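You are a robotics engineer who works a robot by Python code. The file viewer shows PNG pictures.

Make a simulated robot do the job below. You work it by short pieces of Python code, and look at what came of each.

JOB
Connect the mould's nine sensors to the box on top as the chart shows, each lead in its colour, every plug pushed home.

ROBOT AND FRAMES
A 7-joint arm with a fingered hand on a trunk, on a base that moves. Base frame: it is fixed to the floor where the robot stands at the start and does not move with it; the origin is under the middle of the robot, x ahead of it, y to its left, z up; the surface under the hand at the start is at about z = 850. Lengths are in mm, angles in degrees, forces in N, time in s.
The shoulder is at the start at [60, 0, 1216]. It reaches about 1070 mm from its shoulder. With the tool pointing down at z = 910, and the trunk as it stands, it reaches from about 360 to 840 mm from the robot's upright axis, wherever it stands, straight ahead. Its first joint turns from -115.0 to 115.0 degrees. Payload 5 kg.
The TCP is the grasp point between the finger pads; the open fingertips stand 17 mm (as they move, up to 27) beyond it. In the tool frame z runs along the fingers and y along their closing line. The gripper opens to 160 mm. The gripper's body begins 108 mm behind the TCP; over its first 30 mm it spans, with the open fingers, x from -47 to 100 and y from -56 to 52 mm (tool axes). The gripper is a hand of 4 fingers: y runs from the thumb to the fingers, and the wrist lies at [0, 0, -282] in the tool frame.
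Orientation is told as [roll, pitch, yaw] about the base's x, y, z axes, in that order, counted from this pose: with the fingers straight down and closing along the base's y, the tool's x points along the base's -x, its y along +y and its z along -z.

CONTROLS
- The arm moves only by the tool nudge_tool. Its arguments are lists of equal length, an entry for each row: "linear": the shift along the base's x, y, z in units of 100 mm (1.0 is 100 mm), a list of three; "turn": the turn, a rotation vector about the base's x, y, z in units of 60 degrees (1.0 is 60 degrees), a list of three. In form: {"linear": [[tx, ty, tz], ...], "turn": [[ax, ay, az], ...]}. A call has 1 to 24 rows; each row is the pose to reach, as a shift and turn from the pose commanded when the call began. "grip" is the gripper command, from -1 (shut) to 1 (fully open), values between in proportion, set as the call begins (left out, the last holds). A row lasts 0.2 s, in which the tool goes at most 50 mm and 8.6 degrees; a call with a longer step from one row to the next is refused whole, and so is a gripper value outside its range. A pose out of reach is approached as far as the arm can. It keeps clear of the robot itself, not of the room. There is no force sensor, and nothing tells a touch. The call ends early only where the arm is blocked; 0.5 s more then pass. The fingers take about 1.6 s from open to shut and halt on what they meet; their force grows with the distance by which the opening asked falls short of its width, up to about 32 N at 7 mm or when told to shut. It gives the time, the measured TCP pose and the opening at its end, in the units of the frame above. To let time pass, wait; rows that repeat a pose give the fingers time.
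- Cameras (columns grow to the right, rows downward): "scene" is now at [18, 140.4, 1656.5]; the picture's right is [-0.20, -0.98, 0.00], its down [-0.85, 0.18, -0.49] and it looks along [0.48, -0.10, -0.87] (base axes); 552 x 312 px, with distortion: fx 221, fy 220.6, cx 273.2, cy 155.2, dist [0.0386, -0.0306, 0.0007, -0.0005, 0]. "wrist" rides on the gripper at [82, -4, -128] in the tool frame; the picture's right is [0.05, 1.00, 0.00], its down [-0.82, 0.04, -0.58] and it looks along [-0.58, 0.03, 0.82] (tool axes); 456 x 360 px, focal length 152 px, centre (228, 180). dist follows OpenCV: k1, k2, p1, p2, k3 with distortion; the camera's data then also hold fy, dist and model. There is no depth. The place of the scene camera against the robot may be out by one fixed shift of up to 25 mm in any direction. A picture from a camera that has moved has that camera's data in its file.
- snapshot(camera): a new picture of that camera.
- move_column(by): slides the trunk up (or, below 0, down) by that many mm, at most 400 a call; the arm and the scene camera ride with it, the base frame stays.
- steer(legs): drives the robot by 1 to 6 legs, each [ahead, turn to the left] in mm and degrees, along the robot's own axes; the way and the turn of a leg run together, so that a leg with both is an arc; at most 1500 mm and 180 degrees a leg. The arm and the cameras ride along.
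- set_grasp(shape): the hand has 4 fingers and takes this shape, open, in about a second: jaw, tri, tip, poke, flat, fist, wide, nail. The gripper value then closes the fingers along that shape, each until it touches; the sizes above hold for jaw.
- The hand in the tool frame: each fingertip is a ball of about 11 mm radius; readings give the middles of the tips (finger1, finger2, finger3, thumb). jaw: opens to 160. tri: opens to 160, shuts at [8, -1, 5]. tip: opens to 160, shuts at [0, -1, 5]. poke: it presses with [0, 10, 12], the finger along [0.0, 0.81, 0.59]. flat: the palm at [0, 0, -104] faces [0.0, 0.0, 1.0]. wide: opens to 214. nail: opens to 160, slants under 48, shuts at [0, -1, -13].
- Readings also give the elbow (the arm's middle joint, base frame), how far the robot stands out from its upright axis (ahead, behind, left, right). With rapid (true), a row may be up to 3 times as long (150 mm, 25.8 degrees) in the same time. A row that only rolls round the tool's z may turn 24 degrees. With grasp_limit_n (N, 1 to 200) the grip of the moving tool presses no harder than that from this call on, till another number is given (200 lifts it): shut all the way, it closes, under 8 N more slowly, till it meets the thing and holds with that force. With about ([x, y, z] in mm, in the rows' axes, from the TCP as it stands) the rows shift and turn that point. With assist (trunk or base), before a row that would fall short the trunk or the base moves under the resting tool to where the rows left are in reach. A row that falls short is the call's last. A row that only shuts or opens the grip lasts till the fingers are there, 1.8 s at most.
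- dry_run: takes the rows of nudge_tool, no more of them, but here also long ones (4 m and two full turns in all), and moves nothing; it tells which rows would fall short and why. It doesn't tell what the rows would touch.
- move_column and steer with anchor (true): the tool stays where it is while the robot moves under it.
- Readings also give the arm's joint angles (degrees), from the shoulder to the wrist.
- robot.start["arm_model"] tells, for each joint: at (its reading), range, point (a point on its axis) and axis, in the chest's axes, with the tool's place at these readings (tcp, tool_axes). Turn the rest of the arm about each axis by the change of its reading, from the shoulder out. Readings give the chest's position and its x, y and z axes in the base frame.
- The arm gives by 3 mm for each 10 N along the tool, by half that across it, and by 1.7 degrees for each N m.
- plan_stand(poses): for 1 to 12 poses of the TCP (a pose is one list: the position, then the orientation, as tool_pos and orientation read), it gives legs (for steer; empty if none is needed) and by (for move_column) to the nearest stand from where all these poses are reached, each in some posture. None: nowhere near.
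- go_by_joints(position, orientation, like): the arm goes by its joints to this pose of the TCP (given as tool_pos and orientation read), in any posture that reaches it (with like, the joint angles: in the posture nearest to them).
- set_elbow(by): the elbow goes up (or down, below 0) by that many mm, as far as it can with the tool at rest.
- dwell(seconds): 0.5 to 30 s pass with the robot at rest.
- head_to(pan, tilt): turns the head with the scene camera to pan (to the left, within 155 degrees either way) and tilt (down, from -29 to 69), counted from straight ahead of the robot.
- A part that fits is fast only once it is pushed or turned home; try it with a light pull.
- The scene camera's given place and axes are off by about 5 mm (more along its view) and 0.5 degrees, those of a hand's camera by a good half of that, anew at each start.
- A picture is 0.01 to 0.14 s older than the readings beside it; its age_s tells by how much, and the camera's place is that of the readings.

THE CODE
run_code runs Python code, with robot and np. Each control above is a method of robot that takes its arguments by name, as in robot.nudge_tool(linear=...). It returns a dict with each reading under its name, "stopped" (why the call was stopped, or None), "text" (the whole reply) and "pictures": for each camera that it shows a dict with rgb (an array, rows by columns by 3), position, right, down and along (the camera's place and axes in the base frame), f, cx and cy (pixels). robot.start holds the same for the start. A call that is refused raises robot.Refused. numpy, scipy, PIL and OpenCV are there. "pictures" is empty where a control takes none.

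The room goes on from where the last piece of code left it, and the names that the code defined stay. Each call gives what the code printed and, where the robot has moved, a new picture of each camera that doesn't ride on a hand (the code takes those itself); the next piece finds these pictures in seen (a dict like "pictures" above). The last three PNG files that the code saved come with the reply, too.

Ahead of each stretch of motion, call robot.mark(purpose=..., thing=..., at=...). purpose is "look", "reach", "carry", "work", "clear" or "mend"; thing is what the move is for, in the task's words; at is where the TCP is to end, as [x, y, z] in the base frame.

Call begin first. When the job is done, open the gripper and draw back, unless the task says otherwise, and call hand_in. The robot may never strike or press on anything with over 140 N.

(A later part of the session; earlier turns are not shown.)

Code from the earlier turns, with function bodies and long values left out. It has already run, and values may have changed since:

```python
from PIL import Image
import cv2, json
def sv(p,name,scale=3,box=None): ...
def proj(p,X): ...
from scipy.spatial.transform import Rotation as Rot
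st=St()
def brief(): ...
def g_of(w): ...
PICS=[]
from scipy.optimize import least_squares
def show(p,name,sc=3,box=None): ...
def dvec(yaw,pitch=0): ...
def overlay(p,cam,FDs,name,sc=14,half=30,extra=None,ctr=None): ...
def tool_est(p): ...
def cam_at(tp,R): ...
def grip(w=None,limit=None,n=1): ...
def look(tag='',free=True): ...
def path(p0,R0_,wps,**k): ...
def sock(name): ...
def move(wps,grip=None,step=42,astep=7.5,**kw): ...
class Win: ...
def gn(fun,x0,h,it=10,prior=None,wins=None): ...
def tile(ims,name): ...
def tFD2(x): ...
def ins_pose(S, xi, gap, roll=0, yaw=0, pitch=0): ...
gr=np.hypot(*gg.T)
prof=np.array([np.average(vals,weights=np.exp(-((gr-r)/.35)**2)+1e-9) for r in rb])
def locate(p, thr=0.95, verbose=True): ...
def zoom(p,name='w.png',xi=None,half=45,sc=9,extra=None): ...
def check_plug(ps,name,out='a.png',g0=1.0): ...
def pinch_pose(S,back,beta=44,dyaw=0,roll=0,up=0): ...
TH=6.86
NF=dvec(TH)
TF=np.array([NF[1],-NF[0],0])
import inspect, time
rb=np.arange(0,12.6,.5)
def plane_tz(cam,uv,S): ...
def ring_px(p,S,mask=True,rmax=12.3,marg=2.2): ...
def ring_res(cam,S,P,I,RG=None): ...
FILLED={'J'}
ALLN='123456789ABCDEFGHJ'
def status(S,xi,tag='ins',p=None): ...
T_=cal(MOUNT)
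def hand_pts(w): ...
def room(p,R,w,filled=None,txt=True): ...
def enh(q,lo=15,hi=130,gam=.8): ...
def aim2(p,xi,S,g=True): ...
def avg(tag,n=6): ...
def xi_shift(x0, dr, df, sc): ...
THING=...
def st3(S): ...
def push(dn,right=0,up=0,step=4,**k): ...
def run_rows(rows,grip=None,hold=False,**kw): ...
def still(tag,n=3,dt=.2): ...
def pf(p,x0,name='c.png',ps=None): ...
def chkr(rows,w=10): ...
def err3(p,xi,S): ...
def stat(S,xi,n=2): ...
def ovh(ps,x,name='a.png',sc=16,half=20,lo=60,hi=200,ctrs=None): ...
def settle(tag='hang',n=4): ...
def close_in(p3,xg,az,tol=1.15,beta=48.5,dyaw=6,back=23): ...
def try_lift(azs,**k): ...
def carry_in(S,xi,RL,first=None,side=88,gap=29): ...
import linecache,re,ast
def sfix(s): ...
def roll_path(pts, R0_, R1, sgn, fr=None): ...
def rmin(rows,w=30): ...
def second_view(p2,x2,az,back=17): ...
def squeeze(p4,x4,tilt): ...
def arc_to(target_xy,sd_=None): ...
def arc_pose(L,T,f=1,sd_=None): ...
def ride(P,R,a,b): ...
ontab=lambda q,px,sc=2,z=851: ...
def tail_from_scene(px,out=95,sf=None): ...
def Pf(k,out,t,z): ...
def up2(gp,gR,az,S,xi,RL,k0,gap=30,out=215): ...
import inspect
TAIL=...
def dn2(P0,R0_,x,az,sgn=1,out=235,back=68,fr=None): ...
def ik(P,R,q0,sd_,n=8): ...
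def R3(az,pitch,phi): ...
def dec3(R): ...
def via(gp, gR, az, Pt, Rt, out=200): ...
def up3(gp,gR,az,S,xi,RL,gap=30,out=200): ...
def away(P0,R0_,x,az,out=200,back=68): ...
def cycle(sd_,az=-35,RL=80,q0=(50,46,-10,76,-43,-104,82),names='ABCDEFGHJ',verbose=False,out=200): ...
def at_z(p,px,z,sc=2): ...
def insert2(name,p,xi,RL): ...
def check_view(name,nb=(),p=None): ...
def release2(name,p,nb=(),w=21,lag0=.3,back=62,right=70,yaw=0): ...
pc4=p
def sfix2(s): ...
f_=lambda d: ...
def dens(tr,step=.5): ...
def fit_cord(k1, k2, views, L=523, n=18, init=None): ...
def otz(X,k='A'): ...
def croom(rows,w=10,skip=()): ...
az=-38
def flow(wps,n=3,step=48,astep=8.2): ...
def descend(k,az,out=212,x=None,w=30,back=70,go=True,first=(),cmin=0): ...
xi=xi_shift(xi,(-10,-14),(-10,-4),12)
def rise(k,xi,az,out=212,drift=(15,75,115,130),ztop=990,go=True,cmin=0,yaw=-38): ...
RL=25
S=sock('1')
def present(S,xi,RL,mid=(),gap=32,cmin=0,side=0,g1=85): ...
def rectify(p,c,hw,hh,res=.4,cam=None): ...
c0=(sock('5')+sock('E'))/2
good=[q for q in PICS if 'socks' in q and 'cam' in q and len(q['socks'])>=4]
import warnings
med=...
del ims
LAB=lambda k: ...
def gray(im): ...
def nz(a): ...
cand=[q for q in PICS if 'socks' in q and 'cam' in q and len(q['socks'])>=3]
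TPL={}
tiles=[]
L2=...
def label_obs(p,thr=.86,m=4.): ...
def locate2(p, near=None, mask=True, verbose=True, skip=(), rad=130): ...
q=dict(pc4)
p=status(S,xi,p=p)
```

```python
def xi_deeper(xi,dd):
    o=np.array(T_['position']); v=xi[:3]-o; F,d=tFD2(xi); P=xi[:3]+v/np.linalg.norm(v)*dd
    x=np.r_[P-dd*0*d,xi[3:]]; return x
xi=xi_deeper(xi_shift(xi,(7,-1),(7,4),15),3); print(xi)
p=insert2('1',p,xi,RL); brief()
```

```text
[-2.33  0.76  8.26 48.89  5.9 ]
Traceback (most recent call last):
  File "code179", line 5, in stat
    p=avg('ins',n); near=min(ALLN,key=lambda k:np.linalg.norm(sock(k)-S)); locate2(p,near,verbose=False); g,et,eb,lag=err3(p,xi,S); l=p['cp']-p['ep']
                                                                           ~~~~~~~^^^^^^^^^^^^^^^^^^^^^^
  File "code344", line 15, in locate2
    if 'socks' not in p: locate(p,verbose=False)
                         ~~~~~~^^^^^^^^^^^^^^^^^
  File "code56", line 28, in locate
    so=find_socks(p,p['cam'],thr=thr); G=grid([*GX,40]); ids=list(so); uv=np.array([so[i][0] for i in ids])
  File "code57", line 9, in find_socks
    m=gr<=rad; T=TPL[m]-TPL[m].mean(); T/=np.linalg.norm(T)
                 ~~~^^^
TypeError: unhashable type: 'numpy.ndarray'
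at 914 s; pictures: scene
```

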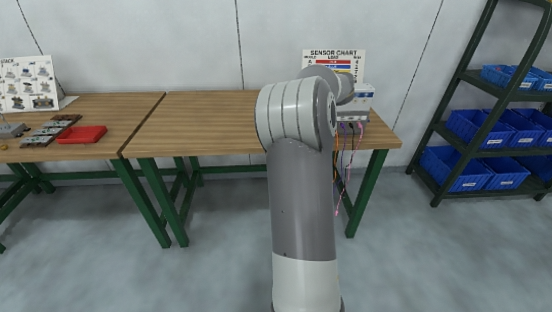

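```python
import linecache
LTPL=TPL
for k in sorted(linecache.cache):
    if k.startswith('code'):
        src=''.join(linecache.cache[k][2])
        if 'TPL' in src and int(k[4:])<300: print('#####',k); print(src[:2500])
```

```text
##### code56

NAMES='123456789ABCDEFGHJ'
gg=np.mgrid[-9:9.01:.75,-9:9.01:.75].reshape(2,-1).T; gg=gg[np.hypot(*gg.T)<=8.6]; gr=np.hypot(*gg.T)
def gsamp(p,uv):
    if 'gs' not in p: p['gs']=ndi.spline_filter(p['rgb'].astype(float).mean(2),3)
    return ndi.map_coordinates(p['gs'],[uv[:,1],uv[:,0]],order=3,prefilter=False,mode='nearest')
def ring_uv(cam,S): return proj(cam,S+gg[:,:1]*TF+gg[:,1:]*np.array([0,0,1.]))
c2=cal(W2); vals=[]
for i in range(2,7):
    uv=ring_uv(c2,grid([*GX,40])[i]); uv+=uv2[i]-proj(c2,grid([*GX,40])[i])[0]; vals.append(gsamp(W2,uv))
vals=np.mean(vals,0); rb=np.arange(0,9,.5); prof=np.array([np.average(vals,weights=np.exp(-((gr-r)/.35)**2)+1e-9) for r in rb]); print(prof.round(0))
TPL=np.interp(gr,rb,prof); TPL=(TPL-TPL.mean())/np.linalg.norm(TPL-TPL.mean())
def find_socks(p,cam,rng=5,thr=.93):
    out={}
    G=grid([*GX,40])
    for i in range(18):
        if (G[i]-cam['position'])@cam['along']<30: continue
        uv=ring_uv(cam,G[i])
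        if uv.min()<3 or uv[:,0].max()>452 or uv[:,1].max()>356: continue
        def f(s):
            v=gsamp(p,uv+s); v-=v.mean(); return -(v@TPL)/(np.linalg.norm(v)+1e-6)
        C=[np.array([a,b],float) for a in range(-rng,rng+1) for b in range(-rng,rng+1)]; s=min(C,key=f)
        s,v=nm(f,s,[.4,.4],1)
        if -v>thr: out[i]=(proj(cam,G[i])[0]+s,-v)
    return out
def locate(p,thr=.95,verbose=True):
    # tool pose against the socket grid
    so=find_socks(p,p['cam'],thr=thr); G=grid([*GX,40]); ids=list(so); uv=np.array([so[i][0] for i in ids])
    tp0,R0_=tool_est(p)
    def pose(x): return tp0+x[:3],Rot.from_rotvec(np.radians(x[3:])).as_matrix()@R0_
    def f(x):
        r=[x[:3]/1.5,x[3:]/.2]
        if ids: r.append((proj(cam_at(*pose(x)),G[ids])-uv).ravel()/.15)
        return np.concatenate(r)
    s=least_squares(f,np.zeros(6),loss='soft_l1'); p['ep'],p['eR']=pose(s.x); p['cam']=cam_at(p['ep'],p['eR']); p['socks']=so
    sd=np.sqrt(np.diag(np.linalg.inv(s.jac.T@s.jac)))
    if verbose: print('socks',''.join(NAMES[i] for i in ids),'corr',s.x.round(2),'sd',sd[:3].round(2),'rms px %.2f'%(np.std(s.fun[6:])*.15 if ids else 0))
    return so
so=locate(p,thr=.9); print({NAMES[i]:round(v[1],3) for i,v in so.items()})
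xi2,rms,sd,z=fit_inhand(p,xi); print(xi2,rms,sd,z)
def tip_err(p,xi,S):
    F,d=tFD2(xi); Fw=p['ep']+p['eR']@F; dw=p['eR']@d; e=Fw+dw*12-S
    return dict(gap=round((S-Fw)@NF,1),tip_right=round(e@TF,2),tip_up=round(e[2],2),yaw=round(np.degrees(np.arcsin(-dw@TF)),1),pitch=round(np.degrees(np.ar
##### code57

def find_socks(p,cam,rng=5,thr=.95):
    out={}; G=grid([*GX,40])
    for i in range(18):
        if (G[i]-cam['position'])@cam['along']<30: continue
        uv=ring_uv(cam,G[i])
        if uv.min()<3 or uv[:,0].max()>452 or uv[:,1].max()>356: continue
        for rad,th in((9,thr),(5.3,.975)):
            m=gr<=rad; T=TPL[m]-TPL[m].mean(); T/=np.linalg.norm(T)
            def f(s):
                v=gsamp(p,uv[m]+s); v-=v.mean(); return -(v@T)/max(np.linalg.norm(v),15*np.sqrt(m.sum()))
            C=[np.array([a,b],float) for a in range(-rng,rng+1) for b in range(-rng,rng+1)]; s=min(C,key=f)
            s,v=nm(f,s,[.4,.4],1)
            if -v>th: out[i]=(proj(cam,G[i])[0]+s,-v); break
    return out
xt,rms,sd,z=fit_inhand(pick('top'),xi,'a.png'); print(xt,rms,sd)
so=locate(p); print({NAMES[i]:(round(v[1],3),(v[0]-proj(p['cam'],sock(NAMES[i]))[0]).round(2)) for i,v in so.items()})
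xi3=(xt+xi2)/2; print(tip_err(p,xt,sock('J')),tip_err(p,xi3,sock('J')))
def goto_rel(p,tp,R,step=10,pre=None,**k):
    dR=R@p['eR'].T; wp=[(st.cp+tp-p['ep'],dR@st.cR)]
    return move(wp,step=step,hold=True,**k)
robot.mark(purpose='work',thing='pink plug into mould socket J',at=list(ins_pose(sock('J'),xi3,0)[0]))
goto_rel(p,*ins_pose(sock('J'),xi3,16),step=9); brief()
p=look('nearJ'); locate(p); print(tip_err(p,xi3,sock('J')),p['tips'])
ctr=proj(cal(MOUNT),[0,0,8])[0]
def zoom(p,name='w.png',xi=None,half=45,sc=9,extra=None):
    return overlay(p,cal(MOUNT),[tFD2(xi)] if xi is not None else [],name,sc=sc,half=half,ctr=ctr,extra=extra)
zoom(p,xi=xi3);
at 914 s; pictures: none, as the robot has not moved
```

```python
print(np.shape(prof),np.shape(rb),np.round(prof))
TPL=np.interp(gr,rb,prof); TPL=(TPL-TPL.mean())/np.linalg.norm(TPL-TPL.mean())
exec(inspect.getsource(label_obs).replace('TPL[k]','LTPL[k]'))
import types,dis,ast
def gl(co):
    s_={i.argval for i in dis.get_instructions(co) if i.opname=='LOAD_GLOBAL'}
    for c_ in co.co_consts:
        if isinstance(c_,types.CodeType): s_|=gl(c_)
    return s_
used={}
for n_,f_ in list(globals().items()):
    if isinstance(f_,types.FunctionType) and f_.__code__.co_filename.startswith('code') and int(f_.__code__.co_filename[4:])<325:
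        for g_ in gl(f_.__code__): used.setdefault(g_,[]).append(n_)
new=set()
for k_ in linecache.cache:
    if k_.startswith('code') and int(k_[4:])>=325:
        t_=ast.parse(''.join(linecache.cache[k_][2]))
        for nd in t_.body:
            if isinstance(nd,ast.FunctionDef): new.add(nd.name)
            else: new|={a.id for a in ast.walk(nd) if isinstance(a,ast.Name) and isinstance(a.ctx,ast.Store)}
print({n_:used[n_] for n_ in new if n_ in used}); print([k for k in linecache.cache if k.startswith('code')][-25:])
p=status(S,xi,p=avg('ins',3)); Image.fromarray(aim2(p,xi,S)).save('a.png')
```

```text
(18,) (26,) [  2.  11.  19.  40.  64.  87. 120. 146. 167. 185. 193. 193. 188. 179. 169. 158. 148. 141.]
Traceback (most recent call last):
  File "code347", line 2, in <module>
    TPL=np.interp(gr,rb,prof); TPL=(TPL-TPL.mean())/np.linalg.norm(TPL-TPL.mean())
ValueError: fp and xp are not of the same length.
at 914 s; pictures: none, as the robot has not moved
```

```python
TPL=np.interp(gr,np.arange(0,9,.5),prof); TPL=(TPL-TPL.mean())/np.linalg.norm(TPL-TPL.mean())
exec(inspect.getsource(label_obs).replace('TPL[k]','LTPL[k]'))
import types,dis,ast
def gl_(co):
    s_={i.argval for i in dis.get_instructions(co) if i.opname=='LOAD_GLOBAL'}
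    for c_ in co.co_consts:
        if isinstance(c_,types.CodeType): s_|=gl_(c_)
    return s_
used_={}
for n_,f_ in list(globals().items()):
    if isinstance(f_,types.FunctionType) and f_.__code__.co_filename.startswith('code') and int(f_.__code__.co_filename[4:])<318:
        for g_ in gl_(f_.__code__): used_.setdefault(g_,[]).append(n_)
new_=set()
for k_ in list(linecache.cache):
    if k_.startswith('code') and int(k_[4:])>=318:
        t_=ast.parse(''.join(linecache.cache[k_][2]))
        for nd in t_.body:
            if isinstance(nd,ast.FunctionDef): new_.add(nd.name)
            else: new_|={a.id for a in ast.walk(nd) if isinstance(a,ast.Name) and isinstance(a.ctx,ast.Store)}
print({n_:used_[n_][:6] for n_ in new_ if n_ in used_})
p=status(S,xi,p=avg('ins',3)); Image.fromarray(aim2(p,xi,S)).save('a.png')
```

```text
{'locate2': ['status', 'release_check', 'rear_push', 'st3', 'stat'], 'R1': ['Rs'], 'c0': ['dway'], 'p2': ['T2'], 'xi': ['simcycle', 'try_lift'], 'RL': ['try_lift'], 'TPL': ['find_socks'], 'p1': ['T2'], 'S': ['FDh', 'boxof', 'jrep', 'try_lift']}
marks L1(0.1,-0.1) L2(-0.1,0.1) L5(0.1,0.0) L6(0.0,0.0) L7(0.2,0.0) LB(-0.1,-0.1) LC(-0.0,-0.1) LE(-0.0,0.0) LF(-0.3,0.1) 7(-0.0,0.0) corr [-0.02 -0.64  0.33] sd [0.4  0.22 0.24]
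{'gap': 17.1, 'tip_right': 1.65, 'tip_up': -0.63, 'yaw': -0.0, 'pitch': -0.3} lag n,t,z [-0.2 -0.5 -0.3] w 9.6 [0.4, 15.8, 5.8] [-0.5, -15.2, 3.4] dR [ 0.06  0.26 -0.17]
at 914 s; pictures: a.png
```

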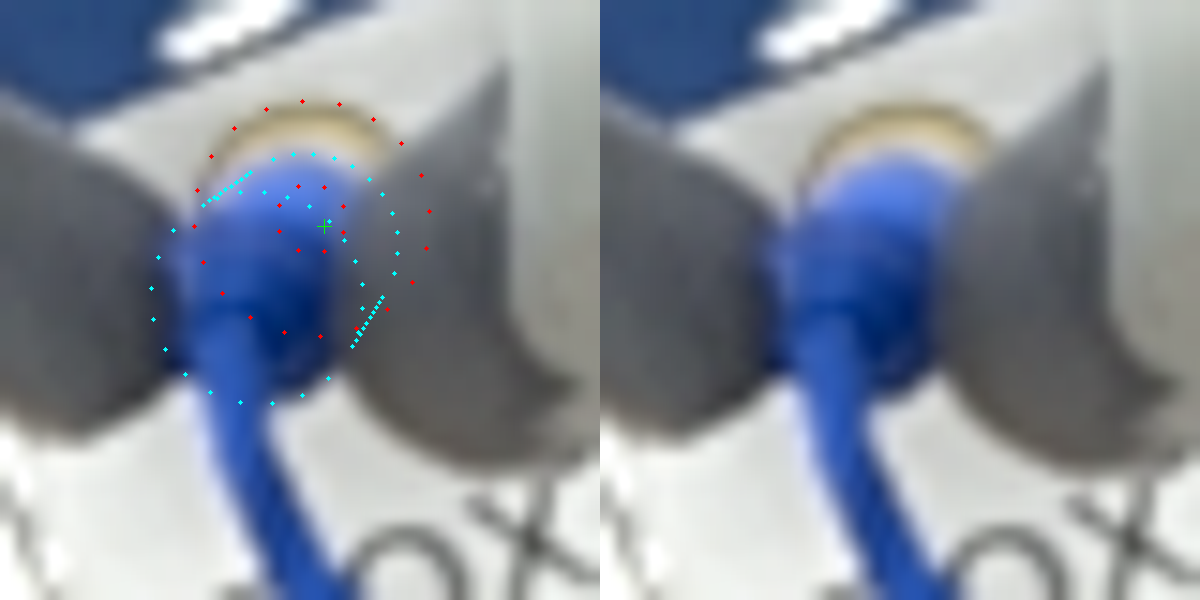

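```python
def insert2(name,p,xi,RL,yaw=0):
    S=sock(name); robot.mark(purpose='work',thing=THING[name],at=list(ins_pose(S,xi,.6,RL)[0])); ims=[]
    tp,R=ins_pose(S,xi,17,RL,yaw=yaw); dR=R@p['eR'].T; tgt=st.cp+tp-p['ep']
    yl=R[:,1]-(R[:,1]@NF)*NF; yl/=np.linalg.norm(yl); ul=np.cross(NF,yl)
    if err3(p,xi,S)[0]>20: move([(tgt-7*NF,dR@st.cR,7),(tgt,dR@st.cR,4)],hold=True); p=stat(S,xi)
    for k in range(2):
        g,et,eb,lag=err3(p,xi,S)
        if np.linalg.norm(et)<.75: break
        push(min(1.2,max(g-14.5,0)),right=-1.1*et[0],up=-1.1*et[1]); p=stat(S,xi)
    g,et,eb,lag0=err3(p,xi,S); ims.append(aim2(p,xi,S)[:,:600]); st.lag0=lag0
    if np.linalg.norm(et)>1.1: print('NOT CENTRED'); tile(ims,'a.png'); return p
    b=.2*yl+.2*ul
    push(g-6,right=-et[0]+b@TF,up=-et[1]+b[2],step=2.4); p=stat(S,xi); g,et,eb,lag=err3(p,xi,S); ims.append(aim2(p,xi,S)[:,:600])
    if lag-lag0>3.3 and g>7.5: print('BINDS'); tile(ims,'a.png'); return p
    for k in range(4):
        dn=np.clip(g+1.5+6.5-(lag-lag0),2.5,9 if k==0 else 6)
        move([(st.cp+dn*NF+.06*dn*yl-.6*et[0]*TF+[0,0,-.6*et[1]],st.cR)],step=2.3); p=stat(S,xi)
        g1,et,eb,lag=err3(p,xi,S); adv=g-g1; g=g1
        if lag-lag0>5.4 and (adv<.3*dn or lag-lag0>8): break
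        if g<-6.5: print('SLIPS?'); break
    ims.append(aim2(p,xi,S)[:,:600]); tile(ims,'a.png'); return p
xi=xi_shift(xi,(-2,0),(-5,-1),15)
p=insert2('1',p,xi,RL); brief()
```

```text
gap 15.7 tip [ 0.2 -0.5] lag -0.4 -0.8 0.3 f3 30.1 yaw 0.4 pitch 0.1 [0.4, 15.8, 5.8] [-0.5, -15.2, 3.4]
gap 6.6 tip [0.1 0.9] lag 0.2 -1.0 -0.3 f3 21.3 yaw 0.5 pitch 0.1 [0.1, 13.3, 4.5] [-0.1, -14.1, 3.2]
gap 2.2 tip [-0.   0.6] lag 4.8 -1.5 -0.4 f3 16.8 yaw 0.6 pitch 0.0 [0.1, 13.3, 4.5] [0.2, -15.1, 2.7]
gap -2.4 tip [-0.6  1. ] lag 5.2 -1.2 -0.8 f3 12.5 yaw 0.6 pitch 0.3 [0.1, 13.3, 4.5] [0.4, -14.6, 2.8]
gap -2.7 tip [-0.6  1.1] lag 7.4 -1.1 -1.5 f3 12.3 yaw 0.8 pitch 0.2 [0.1, 13.3, 4.5] [0.4, -14.6, 2.8]
t 920.3 pos [257.8, -220.9, 1026.5] ori [36.2, -45.2, -13.9] w 10.2 cmd-meas [ 7.26  1.58 -0.02] q [24.5, 31.1, -37.4, 83.1, -85.7, -59.1, 51.5] stop None
at 920 s; pictures: scene, a.png
```

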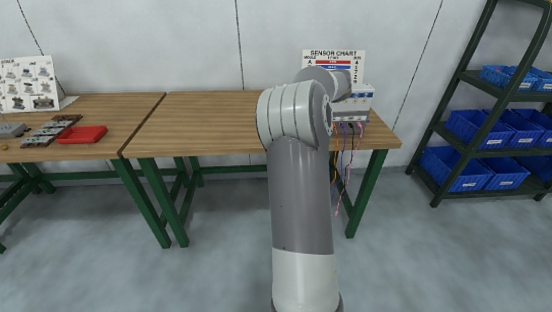

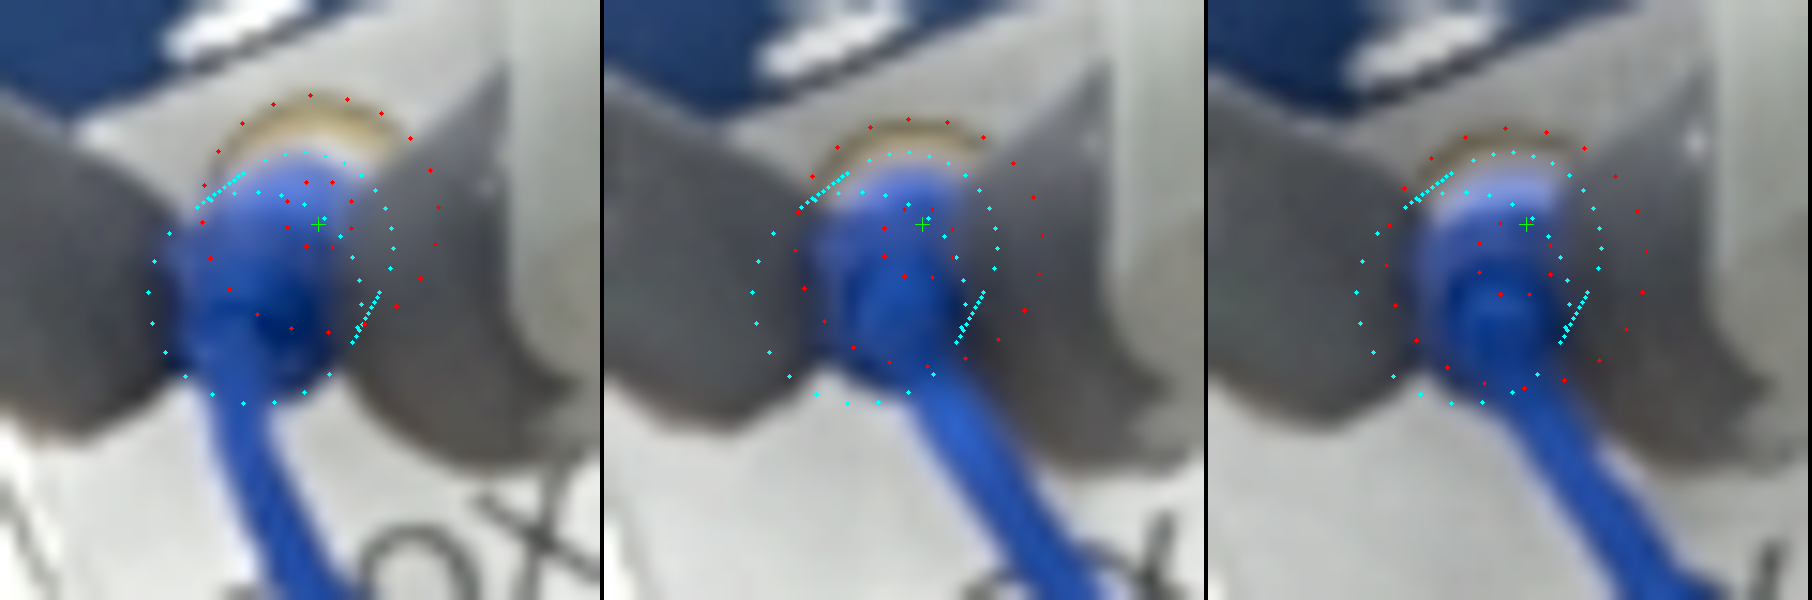

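```python
def release3(name,p,legs,nb=(),w=21,lag0=.3,cmin=-3):
    S=sock(name); lag=p['cp']-p['ep']; P0=st.cp-((lag@NF)-lag0)*NF
    wps=[(P0-l[0]*NF+l[1]*TF+[0,0,l[2]],l[3] if len(l)>3 else st.cR,12 if i==0 else 28) for i,l in enumerate(legs)]
    rows=path(P0,st.cR,wps); c=croom(rows,w); print(c,rmin(rows,w))
    if c[0]<cmin: return p
    robot.mark(purpose='clear',thing=THING[name],at=list(wps[-1][0]))
    move([(P0,st.cR)],step=5)
    q=look('eased'); locate2(q,name,verbose=False,skip=name); lag=q['cp']-q['ep']; print('eased lag',np.round([lag@NF,lag@TF,lag[2]],1),'moved back',round((p['ep']-q['ep'])@NF,1))
    grip(w); run_rows(flow(wps,n=2)); brief()
    FILLED.add(name); return check_view(name,nb)
p=release3('1',p,[(8,4,22),(45,20,75)],nb=('4',))
```

```text
(23.9, 'red', 'thumbP') {'face': (13.2, 'thumb'), 'table': (164.0, 'thumb'), 'plug': (35.3, 'thumbP'), 'cord': (33.8, 'thumbP')}
eased lag [ 1.1 -0.6 -1.3] moved back 0.8
t 924.2 pos [215.6, -246.2, 1100.5] ori [36.6, -45.5, -14.3] w 21.1 cmd-meas [0.15 0.8  0.98] q [23.5, 22.6, -40.4, 84.3, -92.1, -63.8, 58.6] stop None
marks L1(0.0,-0.1) L2(-0.0,-0.1) L3(0.1,-0.0) L4(0.0,-0.2) L5(0.1,0.0) L6(0.1,0.1) L7(0.3,0.1) LB(-1.0,-0.0) LC(-0.2,0.0) LE(0.9,0.0) LF(-0.5,0.1) 2(-0.0,-0.0) 3(0.0,-0.0) 5(-0.0,-0.0) 6(-0.0,0.0) 7(-0.0,0.0) corr [ 0.53 -0.6   0.93] sd [0.4  0.23 0.22]
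1 gap,right,up,yaw,pitch [ 3.84  0.01 -0.13  2.17 -0.03] rms 5.4
4 gap,right,up,yaw,pitch [-1.32 -0.01  0.01 -0.19 -0.2 ] rms 6.2
at 924 s; pictures: scene, a.png, b.png
```

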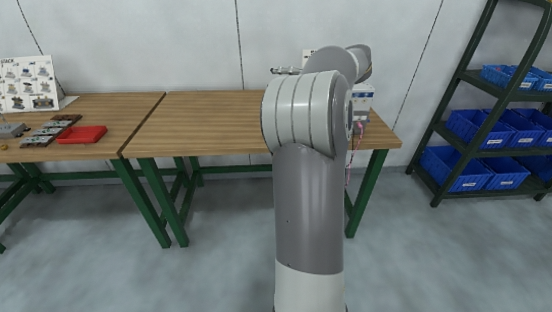

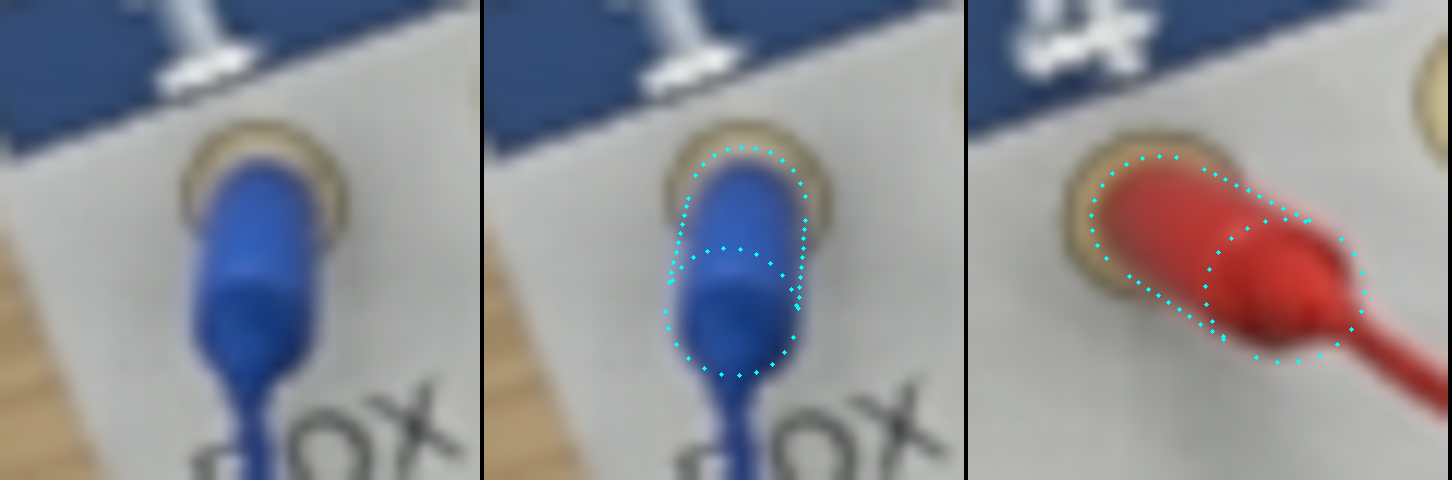

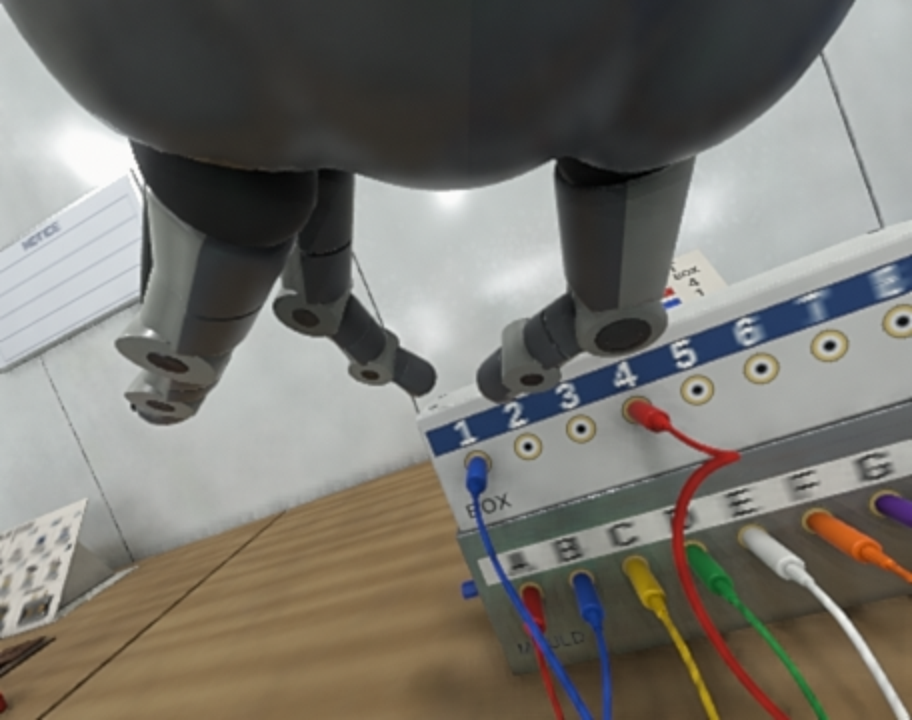

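```python
pc1=p
cB=[q for q in PICS if q.get('tag','').startswith('checkB')][-1:]+[q for q in PICS if q.get('tag','').startswith('checkA')][-1:]
ims=[]
for q,k in [(pc1,'1'),(pc1,'B')]+[(q,'B') for q in cB]:
    z,_=check_plug([q],k); v=sock(k)-q['cam']['position']; print('   angle',np.degrees(np.arccos(v@NF/np.linalg.norm(v))).round(),'dist',np.linalg.norm(v).round())
    ims.append(np.vstack([overlay(enh(q,5,210),q['cam'],[],None,sc=12,half=18,ctr=proj(q['cam'],sock(k)-14.7*NF)[0]),overlay(enh(q,5,210),q['cam'],[(sock(k)-.7*NF,NF)],None,sc=12,half=18)]))
tile(ims,'a.png')
```

```text
1 gap,right,up,yaw,pitch [ 3.84  0.01 -0.13  2.17 -0.03] rms 5.4
   angle 25.0 dist 246.0
B gap,right,up,yaw,pitch [ 1.71 -0.06 -0.02 -0.33 -0.73] rms 4.7
   angle 42.0 dist 300.0
B gap,right,up,yaw,pitch [ 2.06  0.08 -0.02 -0.67 -0.61] rms 5.6
   angle 31.0 dist 238.0
B gap,right,up,yaw,pitch [ 1.22 -0.02 -0.02 -0.15 -0.53] rms 5.0
   angle 32.0 dist 234.0
at 924 s; pictures: a.png
```

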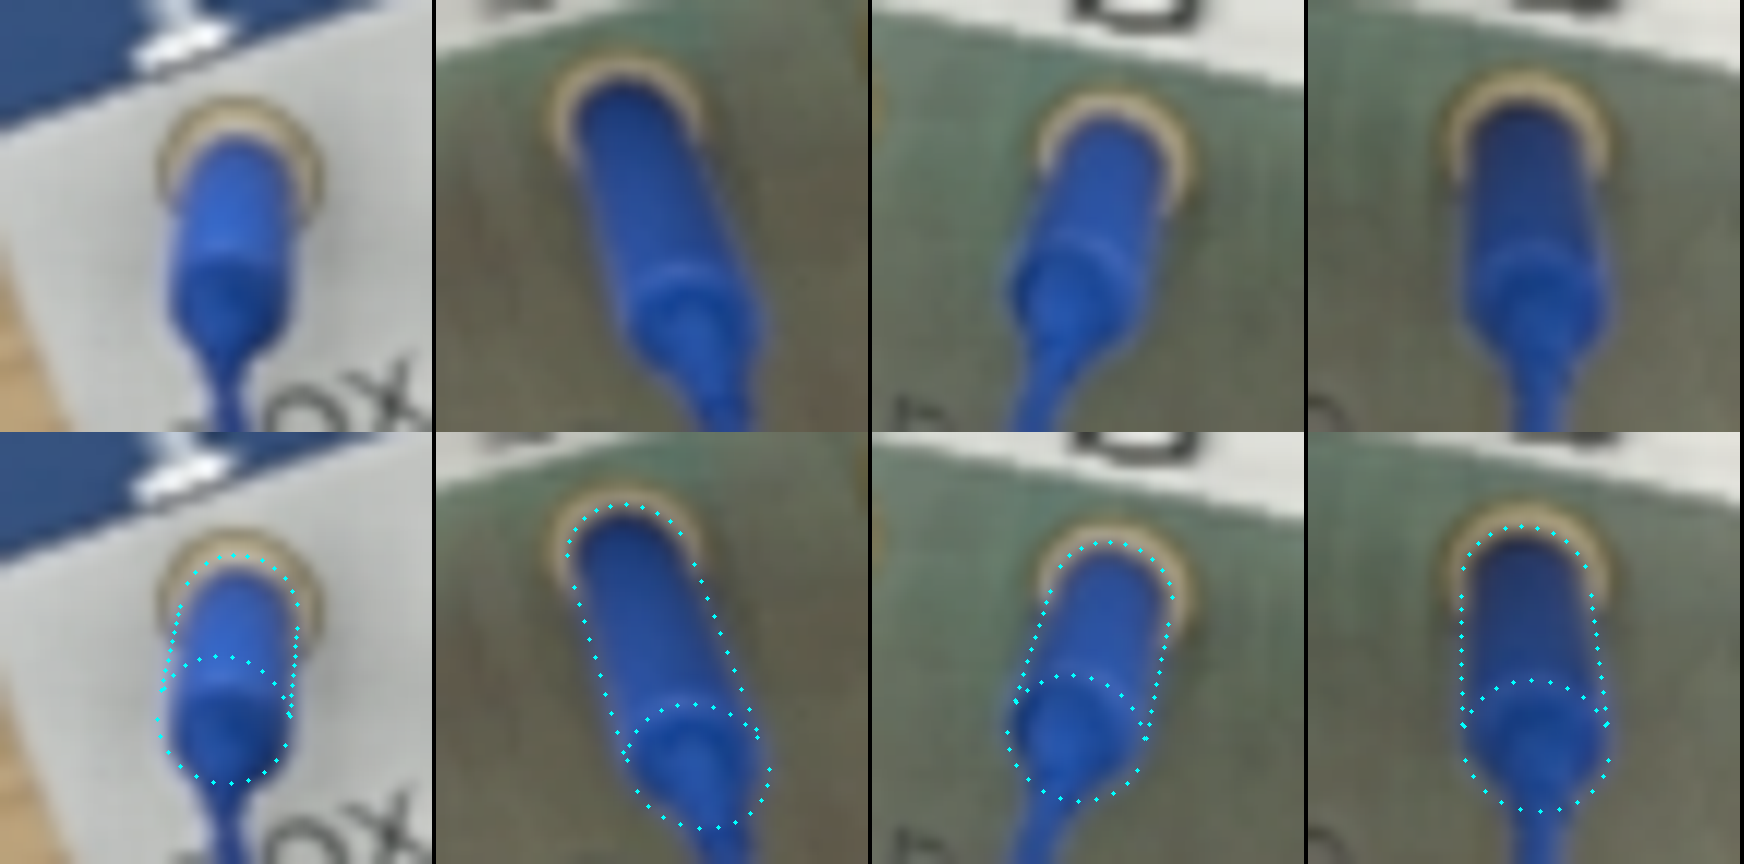

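```python
tp,R=pinch_pose(S,44,48,4,25); print(room(tp,R,21,filled=FILLED-{'1'}),croom([(tp,R),(tp+[0,0,24],R)],21))
def rear_push2(name,p,roll,beta=48,dyaw=4,back=43.5,end=31.5,w=None,upv=24):
    S=sock(name); tp,R=pinch_pose(S,back,beta,dyaw,roll); off=st.cp-p['ep']; dRc=st.cR.T@p['eR']
    u=np.cos(np.radians(roll))*np.array([0,0,1.])+np.sin(np.radians(roll))*TF
    robot.mark(purpose='mend',thing=THING[name],at=list(tp+5*NF))
    move([(tp+off+upv*u-3*NF,R@dRc.T,30),(tp+off+4*u,R@dRc.T,10)],grip=None if w is None else g_of(w))
    q=avg('rear',2); locate2(q,name,verbose=False); e=tp-q['ep']; print('err',np.round([e@NF,e@TF,e[2]],1))
    move([(st.cp+e,st.cR)],step=3); grip(limit=25); q=st3(S); ims=[zoom(enh(q,5,210),None,half=25,sc=10)]
    c=q['ep']+q['eR']@np.array([0,-.7,4.5])
    push((S-c)@NF-end,right=-(c-S)@TF*.7,up=-(c-S)[2]*.7,step=2.5); q=st3(S); ims.append(zoom(enh(q,5,210),None,half=25,sc=10)); tile(ims,'a.png'); return q
p=rear_push2('1',pc1,25); brief()
```

```text
face 32.8 thumb; table 153.7 thumb; plug 49.4 thumbP; cord 39.6 thumbP; (11.0, 'red', 'thumbP')
err [-0.2 -1.1 -4.7]
pinch from face 44.1 right -0.9 up 0.0 lag [ 0.4 -0.3 -1.3] w 0.1 [0.3, 8.3, 7.6] [-0.2, -15.1, 4.7]
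pinch from face 39.4 right 0.5 up 1.4 lag [ 8.3 -1.  -2.7] w 0.5 [-0.8, 10.5, 6.0] [1.1, -13.6, 3.2]
t 929.9 pos [239.8, -220.9, 1028.7] ori [35.4, -43.5, -14.5] w 0.5 cmd-meas [ 8.2   1.09 -2.61] q [22.5, 28.5, -38.5, 85.9, -89.0, -58.0, 53.8] stop None
at 930 s; pictures: scene, a.png
```

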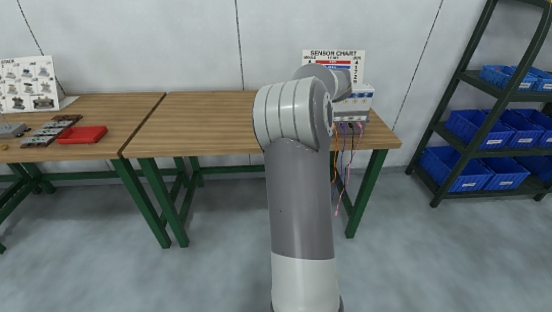

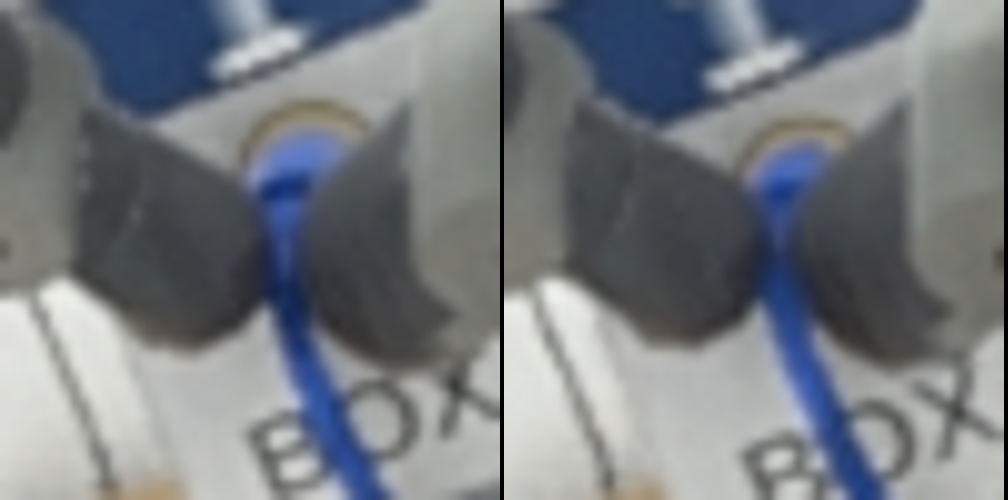

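```python
p=release3('1',p,[(4,4,22),(28,20,73)],nb=('B',),lag0=1.0)
ims=[]
for q in (pc1,p): ims.append(np.vstack([overlay(enh(q,5,210),q['cam'],[],None,sc=12,half=18,ctr=proj(q['cam'],sock('1')-14.7*NF)[0]),overlay(enh(q,5,210),q['cam'],[(sock('1')-.7*NF,NF)],None,sc=12,half=18)]))
tile(ims,'c.png')
```

```text
(15.0, 'red', 'thumbP') {'face': (29.2, 'thumb'), 'table': (163.4, 'thumb'), 'plug': (6.8, 'thumb'), 'cord': (7.9, 'thumb')}
eased lag [ 2.5 -1.  -3.3] moved back 1.5
t 933.5 pos [215.6, -243.7, 1102.3] ori [35.6, -43.7, -15.0] w 22.3 cmd-meas [-0.22 -0.18 -3.21] q [22.2, 22.6, -41.2, 83.5, -95.0, -63.3, 62.7] stop None
marks L1(0.0,-0.0) L3(0.1,-0.0) L4(-0.1,-0.2) L5(0.1,0.0) L6(0.1,0.0) L7(0.2,0.1) LB(-1.0,-0.0) LC(-0.2,-0.0) LE(0.9,-0.0) LF(-0.5,0.0) 2(0.0,0.0) 3(0.0,-0.0) 5(-0.0,-0.0) 6(-0.0,0.0) 7(-0.0,0.0) corr [-0.3  -0.51 -0.04] sd [0.42 0.24 0.23]
1 gap,right,up,yaw,pitch [-0.73 -0.02 -0.01  0.2  -0.05] rms 5.8
B gap,right,up,yaw,pitch [ 2.2  -0.01 -0.   -0.25 -0.37] rms 5.3
at 934 s; pictures: scene, a.png, b.png, c.png
```

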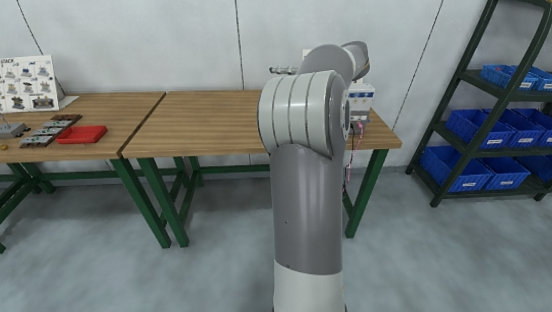

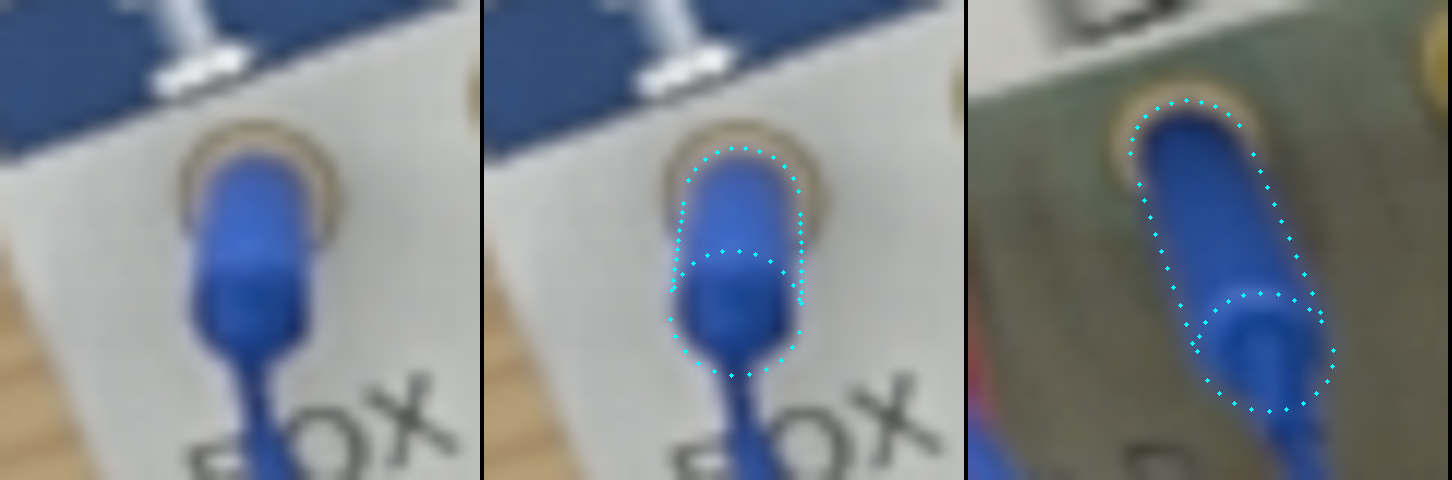

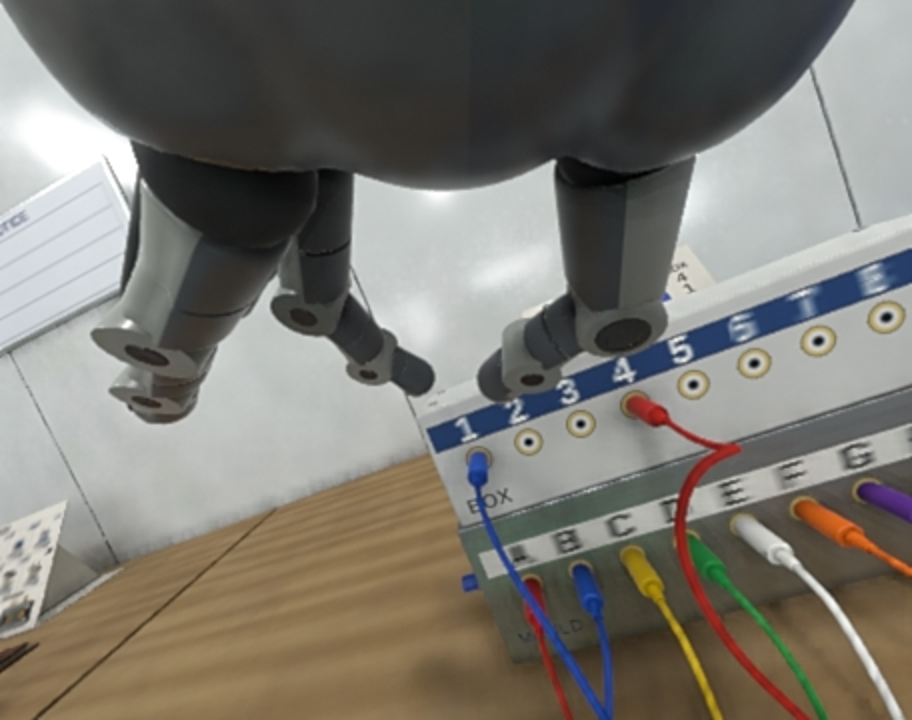

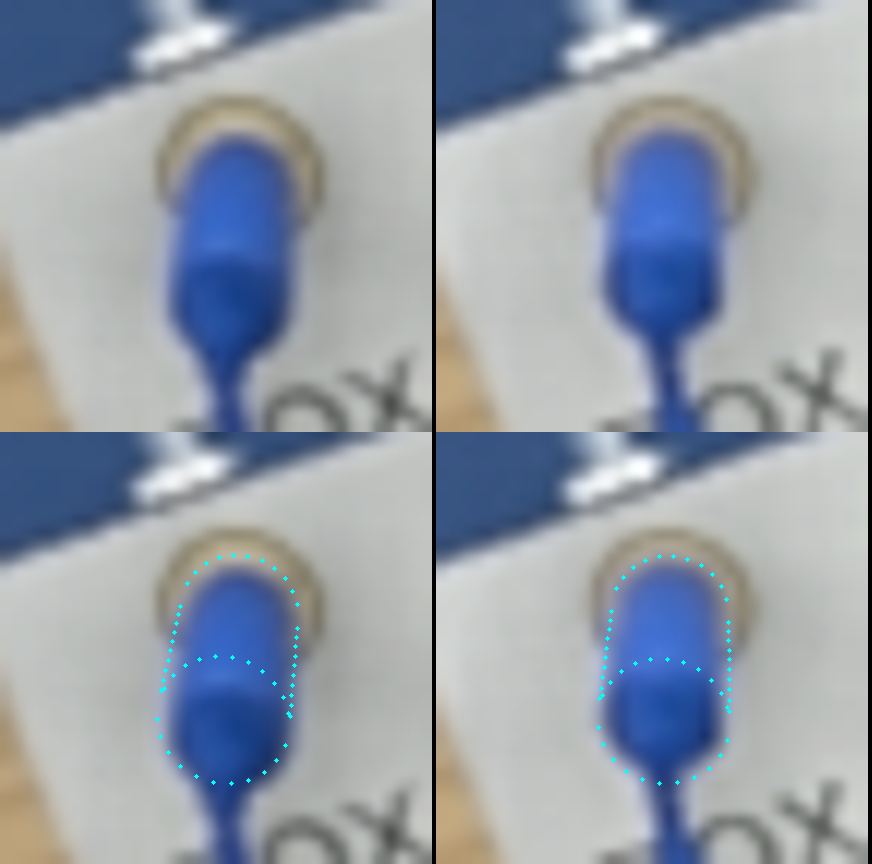

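```python
import io,contextlib
def quiet(f,*a,**k):
    with contextlib.redirect_stdout(io.StringIO()): return f(*a,**k)
def plug_fit(ps,name,sp=4.):
    S=sock(name)
    def FD(z): return S-z[0]*NF+z[1]*TF+[0,0,z[2]],dvec(TH+z[3],z[4])
    z=np.array([1.,0,0,0,0]); Ws=[Win(q,q['cam'],*FD(z),ss=2,pad=3) for q in ps]
    z,rms,sd=gn(lambda z:np.concatenate([w.res(*FD(z)).ravel() for w in Ws]),z,[.4,.3,.3,1.2,1.2],it=5,prior=(np.zeros(5),np.array([10,.15,.15,sp,sp])))
    return z,rms,sd
def hidden(q,k):
    # is the plug behind a finger or the palm in this picture?
    H,_=hand_pts(20); X=q['ep']+H[:,:3]@q['eR'].T; o=q['cam']['position']; m=99
    for P in (sock(k),sock(k)-30*NF):
        v=P-o; L=np.linalg.norm(v); v=v/L; a=(X-o)@v; d=np.linalg.norm(X-o-a[:,None]*v,axis=1)-H[:,3]; sel=(a>45)&(a<L); m=min(m,d[sel].min() if sel.any() else 99)
        uv=proj(q['cam'],P)[0]
        if not(18<uv[0]<438 and 18<uv[1]<255): return True
    return m<11
iA=max(i for i,q in enumerate(PICS) if q.get('tag','')=='checkA'); VIEWS=[q for q in PICS[iA:] if q['tag'].startswith(('check','up')) or (q['tag']=='ins' and 'socks' in q)]
keep=[]
for q in VIEWS:
    if all(np.linalg.norm(q['cam']['position']-r_['cam']['position'])>20 for r_ in keep): locate2(q,verbose=False); keep.append(q)
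print([(q['tag'],q['nobs'],otz(q['cam']['position'])[0].tolist()) for q in keep])
for k in 'ABCDEFGHJ':
    ps=[q for q in keep if not hidden(q,k) and q['nobs']>=4 and np.linalg.norm(q['cam']['position']-sock(k))<340]
    ps=[q for q in ps if plug_fit([q],k,1.)[1]<8.5]
    if ps: z,rms,sd=plug_fit(ps,k); print(k,len(ps),z.round(1),round(rms,1),np.round(sd,1))
```

```text
[('checkA', 14, [197.0, 12.0, 1037.0]), ('up', 4, [335.0, 4.0, 909.0]), ('up', 2, [326.0, 129.0, 1004.0]), ('ins', 11, [211.0, 149.0, 1013.0]), ('ins', 11, [184.0, 146.0, 1012.0]), ('check4', 16, [234.0, 215.0, 1011.0]), ('up', 3, [342.0, 48.0, 975.0]), ('ins', 9, [210.0, 29.0, 1041.0]), ('ins', 8, [189.0, 31.0, 1040.0]), ('check1', 17, [224.0, 52.0, 1113.0])]
A 6 [ 1.2  0.1  0.  -0.4 -0.6] 6.5 [0.1 0.1 0.1 0.2 0.2]
B 8 [ 0.9 -0.1 -0.2 -0.   0.1] 5.7 [0.1 0.1 0.1 0.2 0.2]
C 7 [ 0.2  0.1  0.3 -0.2  2.1] 6.3 [0.1 0.1 0.1 0.1 0.2]
D 6 [ 1.3  0.  -0.  -0.5  1. ] 5.6 [0.1 0.1 0.1 0.2 0.3]
E 5 [-0.4 -0.4  0.9  1.6  3.5] 7.5 [0.1 0.1 0.1 0.1 0.1]
F 2 [0.3 0.1 0.2 0.8 3. ] 6.0 [0.2 0.1 0.1 0.3 0.3]
G 1 [ 1.  -0.  -0.  -0.5  0.6] 6.0 [0.2 0.1 0.1 0.7 0.5]
at 934 s; pictures: none, as the robot has not moved
```

```python
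def gal(items,name,sc=9,half=21,lo=5,hi=230,g=.7):
    rows_=[]
    for its in items:
        ims=[]
        for q,k in its:
            im=overlay(enh(q,lo,hi,.9),q['cam'],[(sock(k)-g*NF,NF)],None,sc=sc,half=half,extra=np.array([sock(k)-(39+g)*NF])); cv2.putText(im,k+' '+q['tag'],(4,16),0,.55,(255,255,0),1); ims.append(np.pad(im,((0,3),(0,3),(0,0))))
        rows_.append(np.hstack(ims))
    W_=max(r_.shape[1] for r_ in rows_); Image.fromarray(np.vstack([np.pad(r_,((0,0),(0,W_-r_.shape[1]),(0,0))) for r_ in rows_])).save(name)
gal([[(keep[0],k) for k in 'CDEFG'],[(keep[7],k) for k in 'CDEFB'],[(keep[5],k) for k in 'CDEFB']],'a.png',sc=8,half=24)
```

```text
at 934 s; pictures: a.png
```

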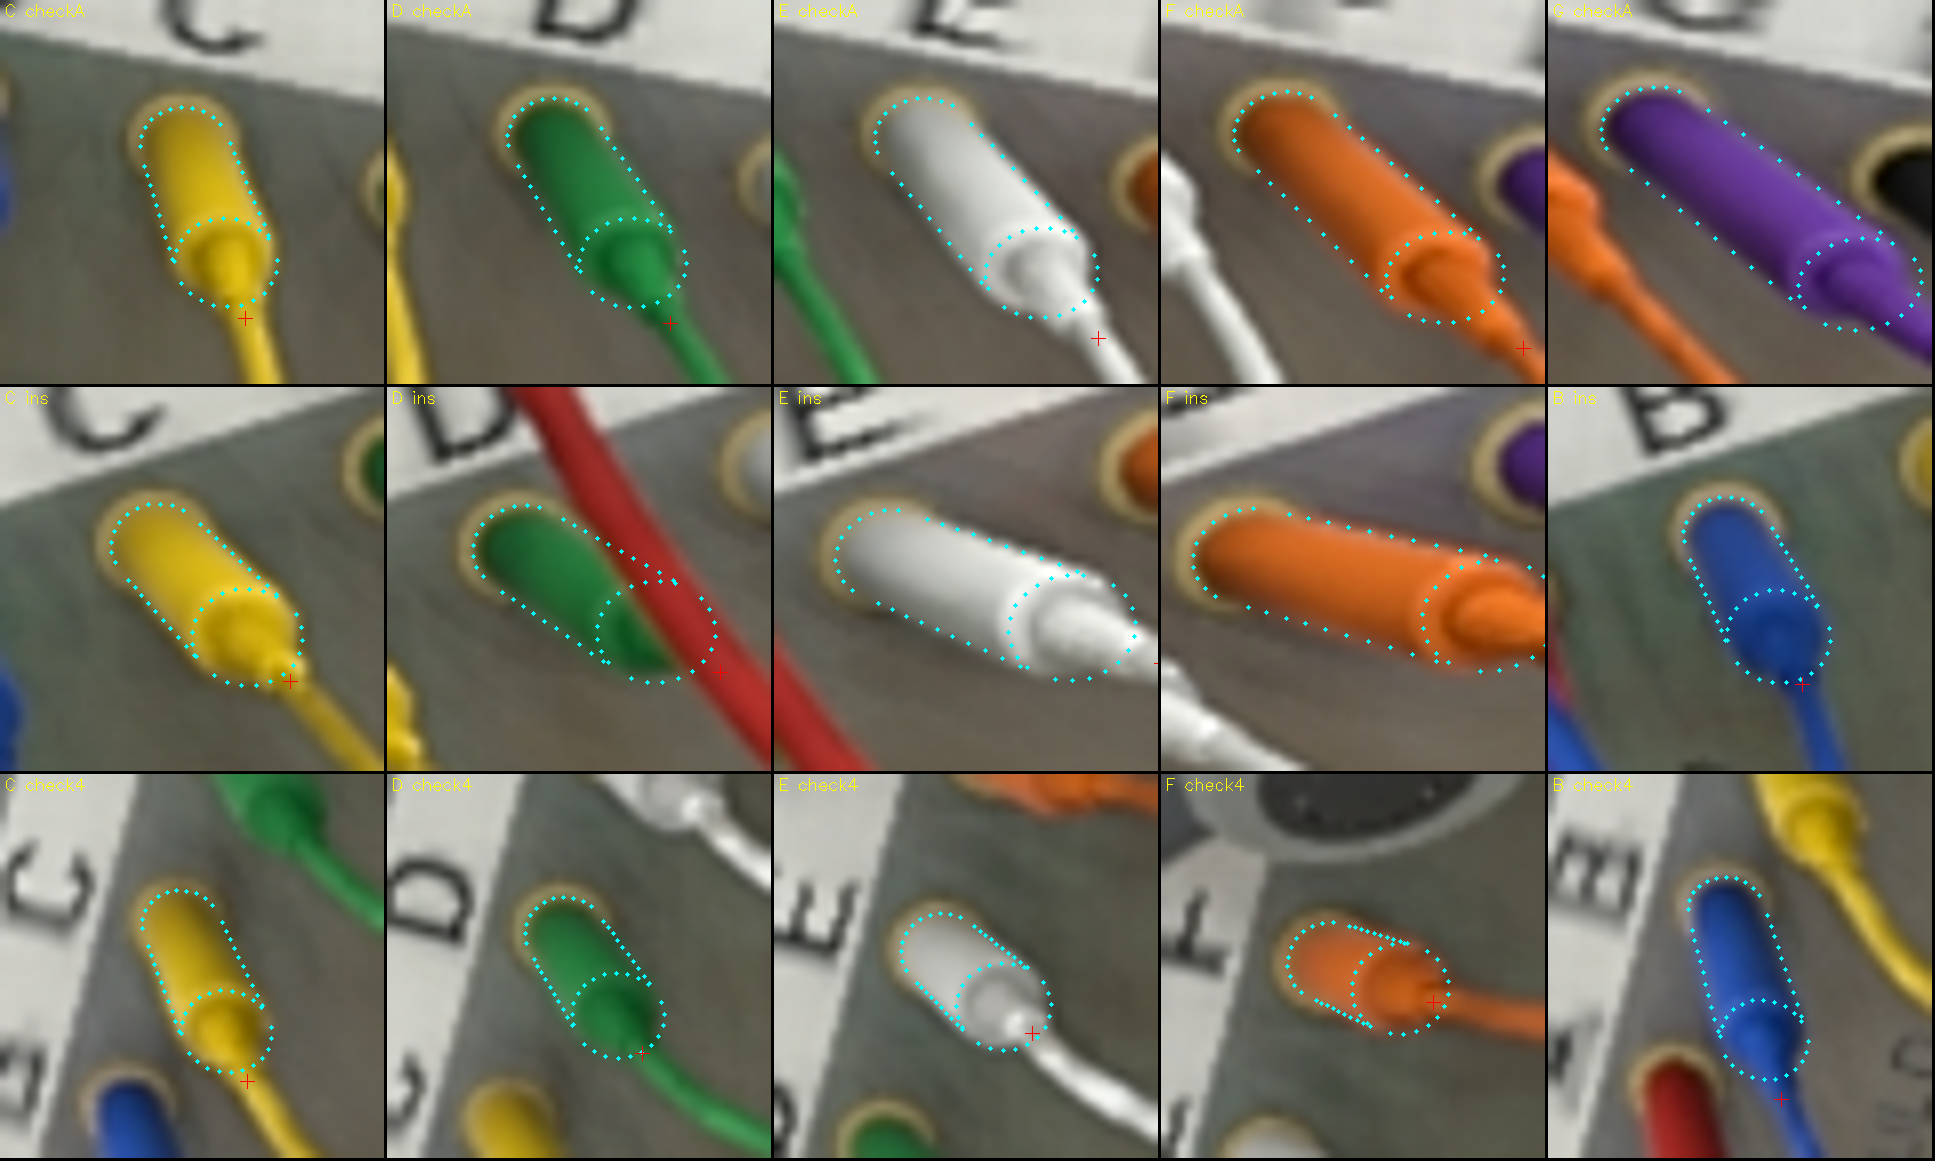

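```python
def descend(k,az,out=220,x=None,w=30,back=70,go=True,first=(),cmin=0,top=None):
    x0=np.array([*(TAIL[k] if x is None else x),0,0.]); Pt,Rt=top or (st.cp,st.cR); wps,gp,gR=away(Pt,Rt,x0,az,out,back=back)
    if top: wps=[top]+wps[1:]
    rows=flow(list(first)+wps); ok=chkr(rows,w); c=croom(rows,w); print(c)
    if not(ok and go and c[0]>cmin): return None
    robot.mark(purpose='reach',thing=THING[k],at=list(gp))
    if len(rows)>24:
        n=len(rows)-24 if len(rows)>30 else len(rows)//3
        run_rows(rows[:n],grip=g_of(w),grasp_limit_n=200); st.mid=avg('mid',2); rows=rows[n:]
        if st.bad: return None
    run_rows(rows,grip=g_of(w),grasp_limit_n=200); brief()
    if st.bad: return None
    time.sleep(.3); p2=still('pre'); x2,r=pf(p2,x0); print(k,x2,round(r,1)); show(p2,'b.png',2); ovh([p2],x2,lo=10,hi=200,half=26,sc=14); return p2,x2
pc1=p; top=(Pf('A',205,35,1030),R3(8,14,-105))
r_=descend('C',az,top=top,go=False)
```

```text
28 rows maxerr 0  min|q6| 36  maxstep 15  q4max 142 q1 9..26 q5 -94..92 q7 14..76 end [ 26.  82.  -4.  80.  92. -37.  64.] {'face': (np.float64(61.8), 'thumb'), 'table': (np.float64(117.6), 'f2'), 'plug': (np.float64(66.5), 'thumb'), 'cord': (np.float64(64.2), 'thumb')}
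(38.5, 'red', 'thumbK')
at 934 s; pictures: none, as the robot has not moved
```

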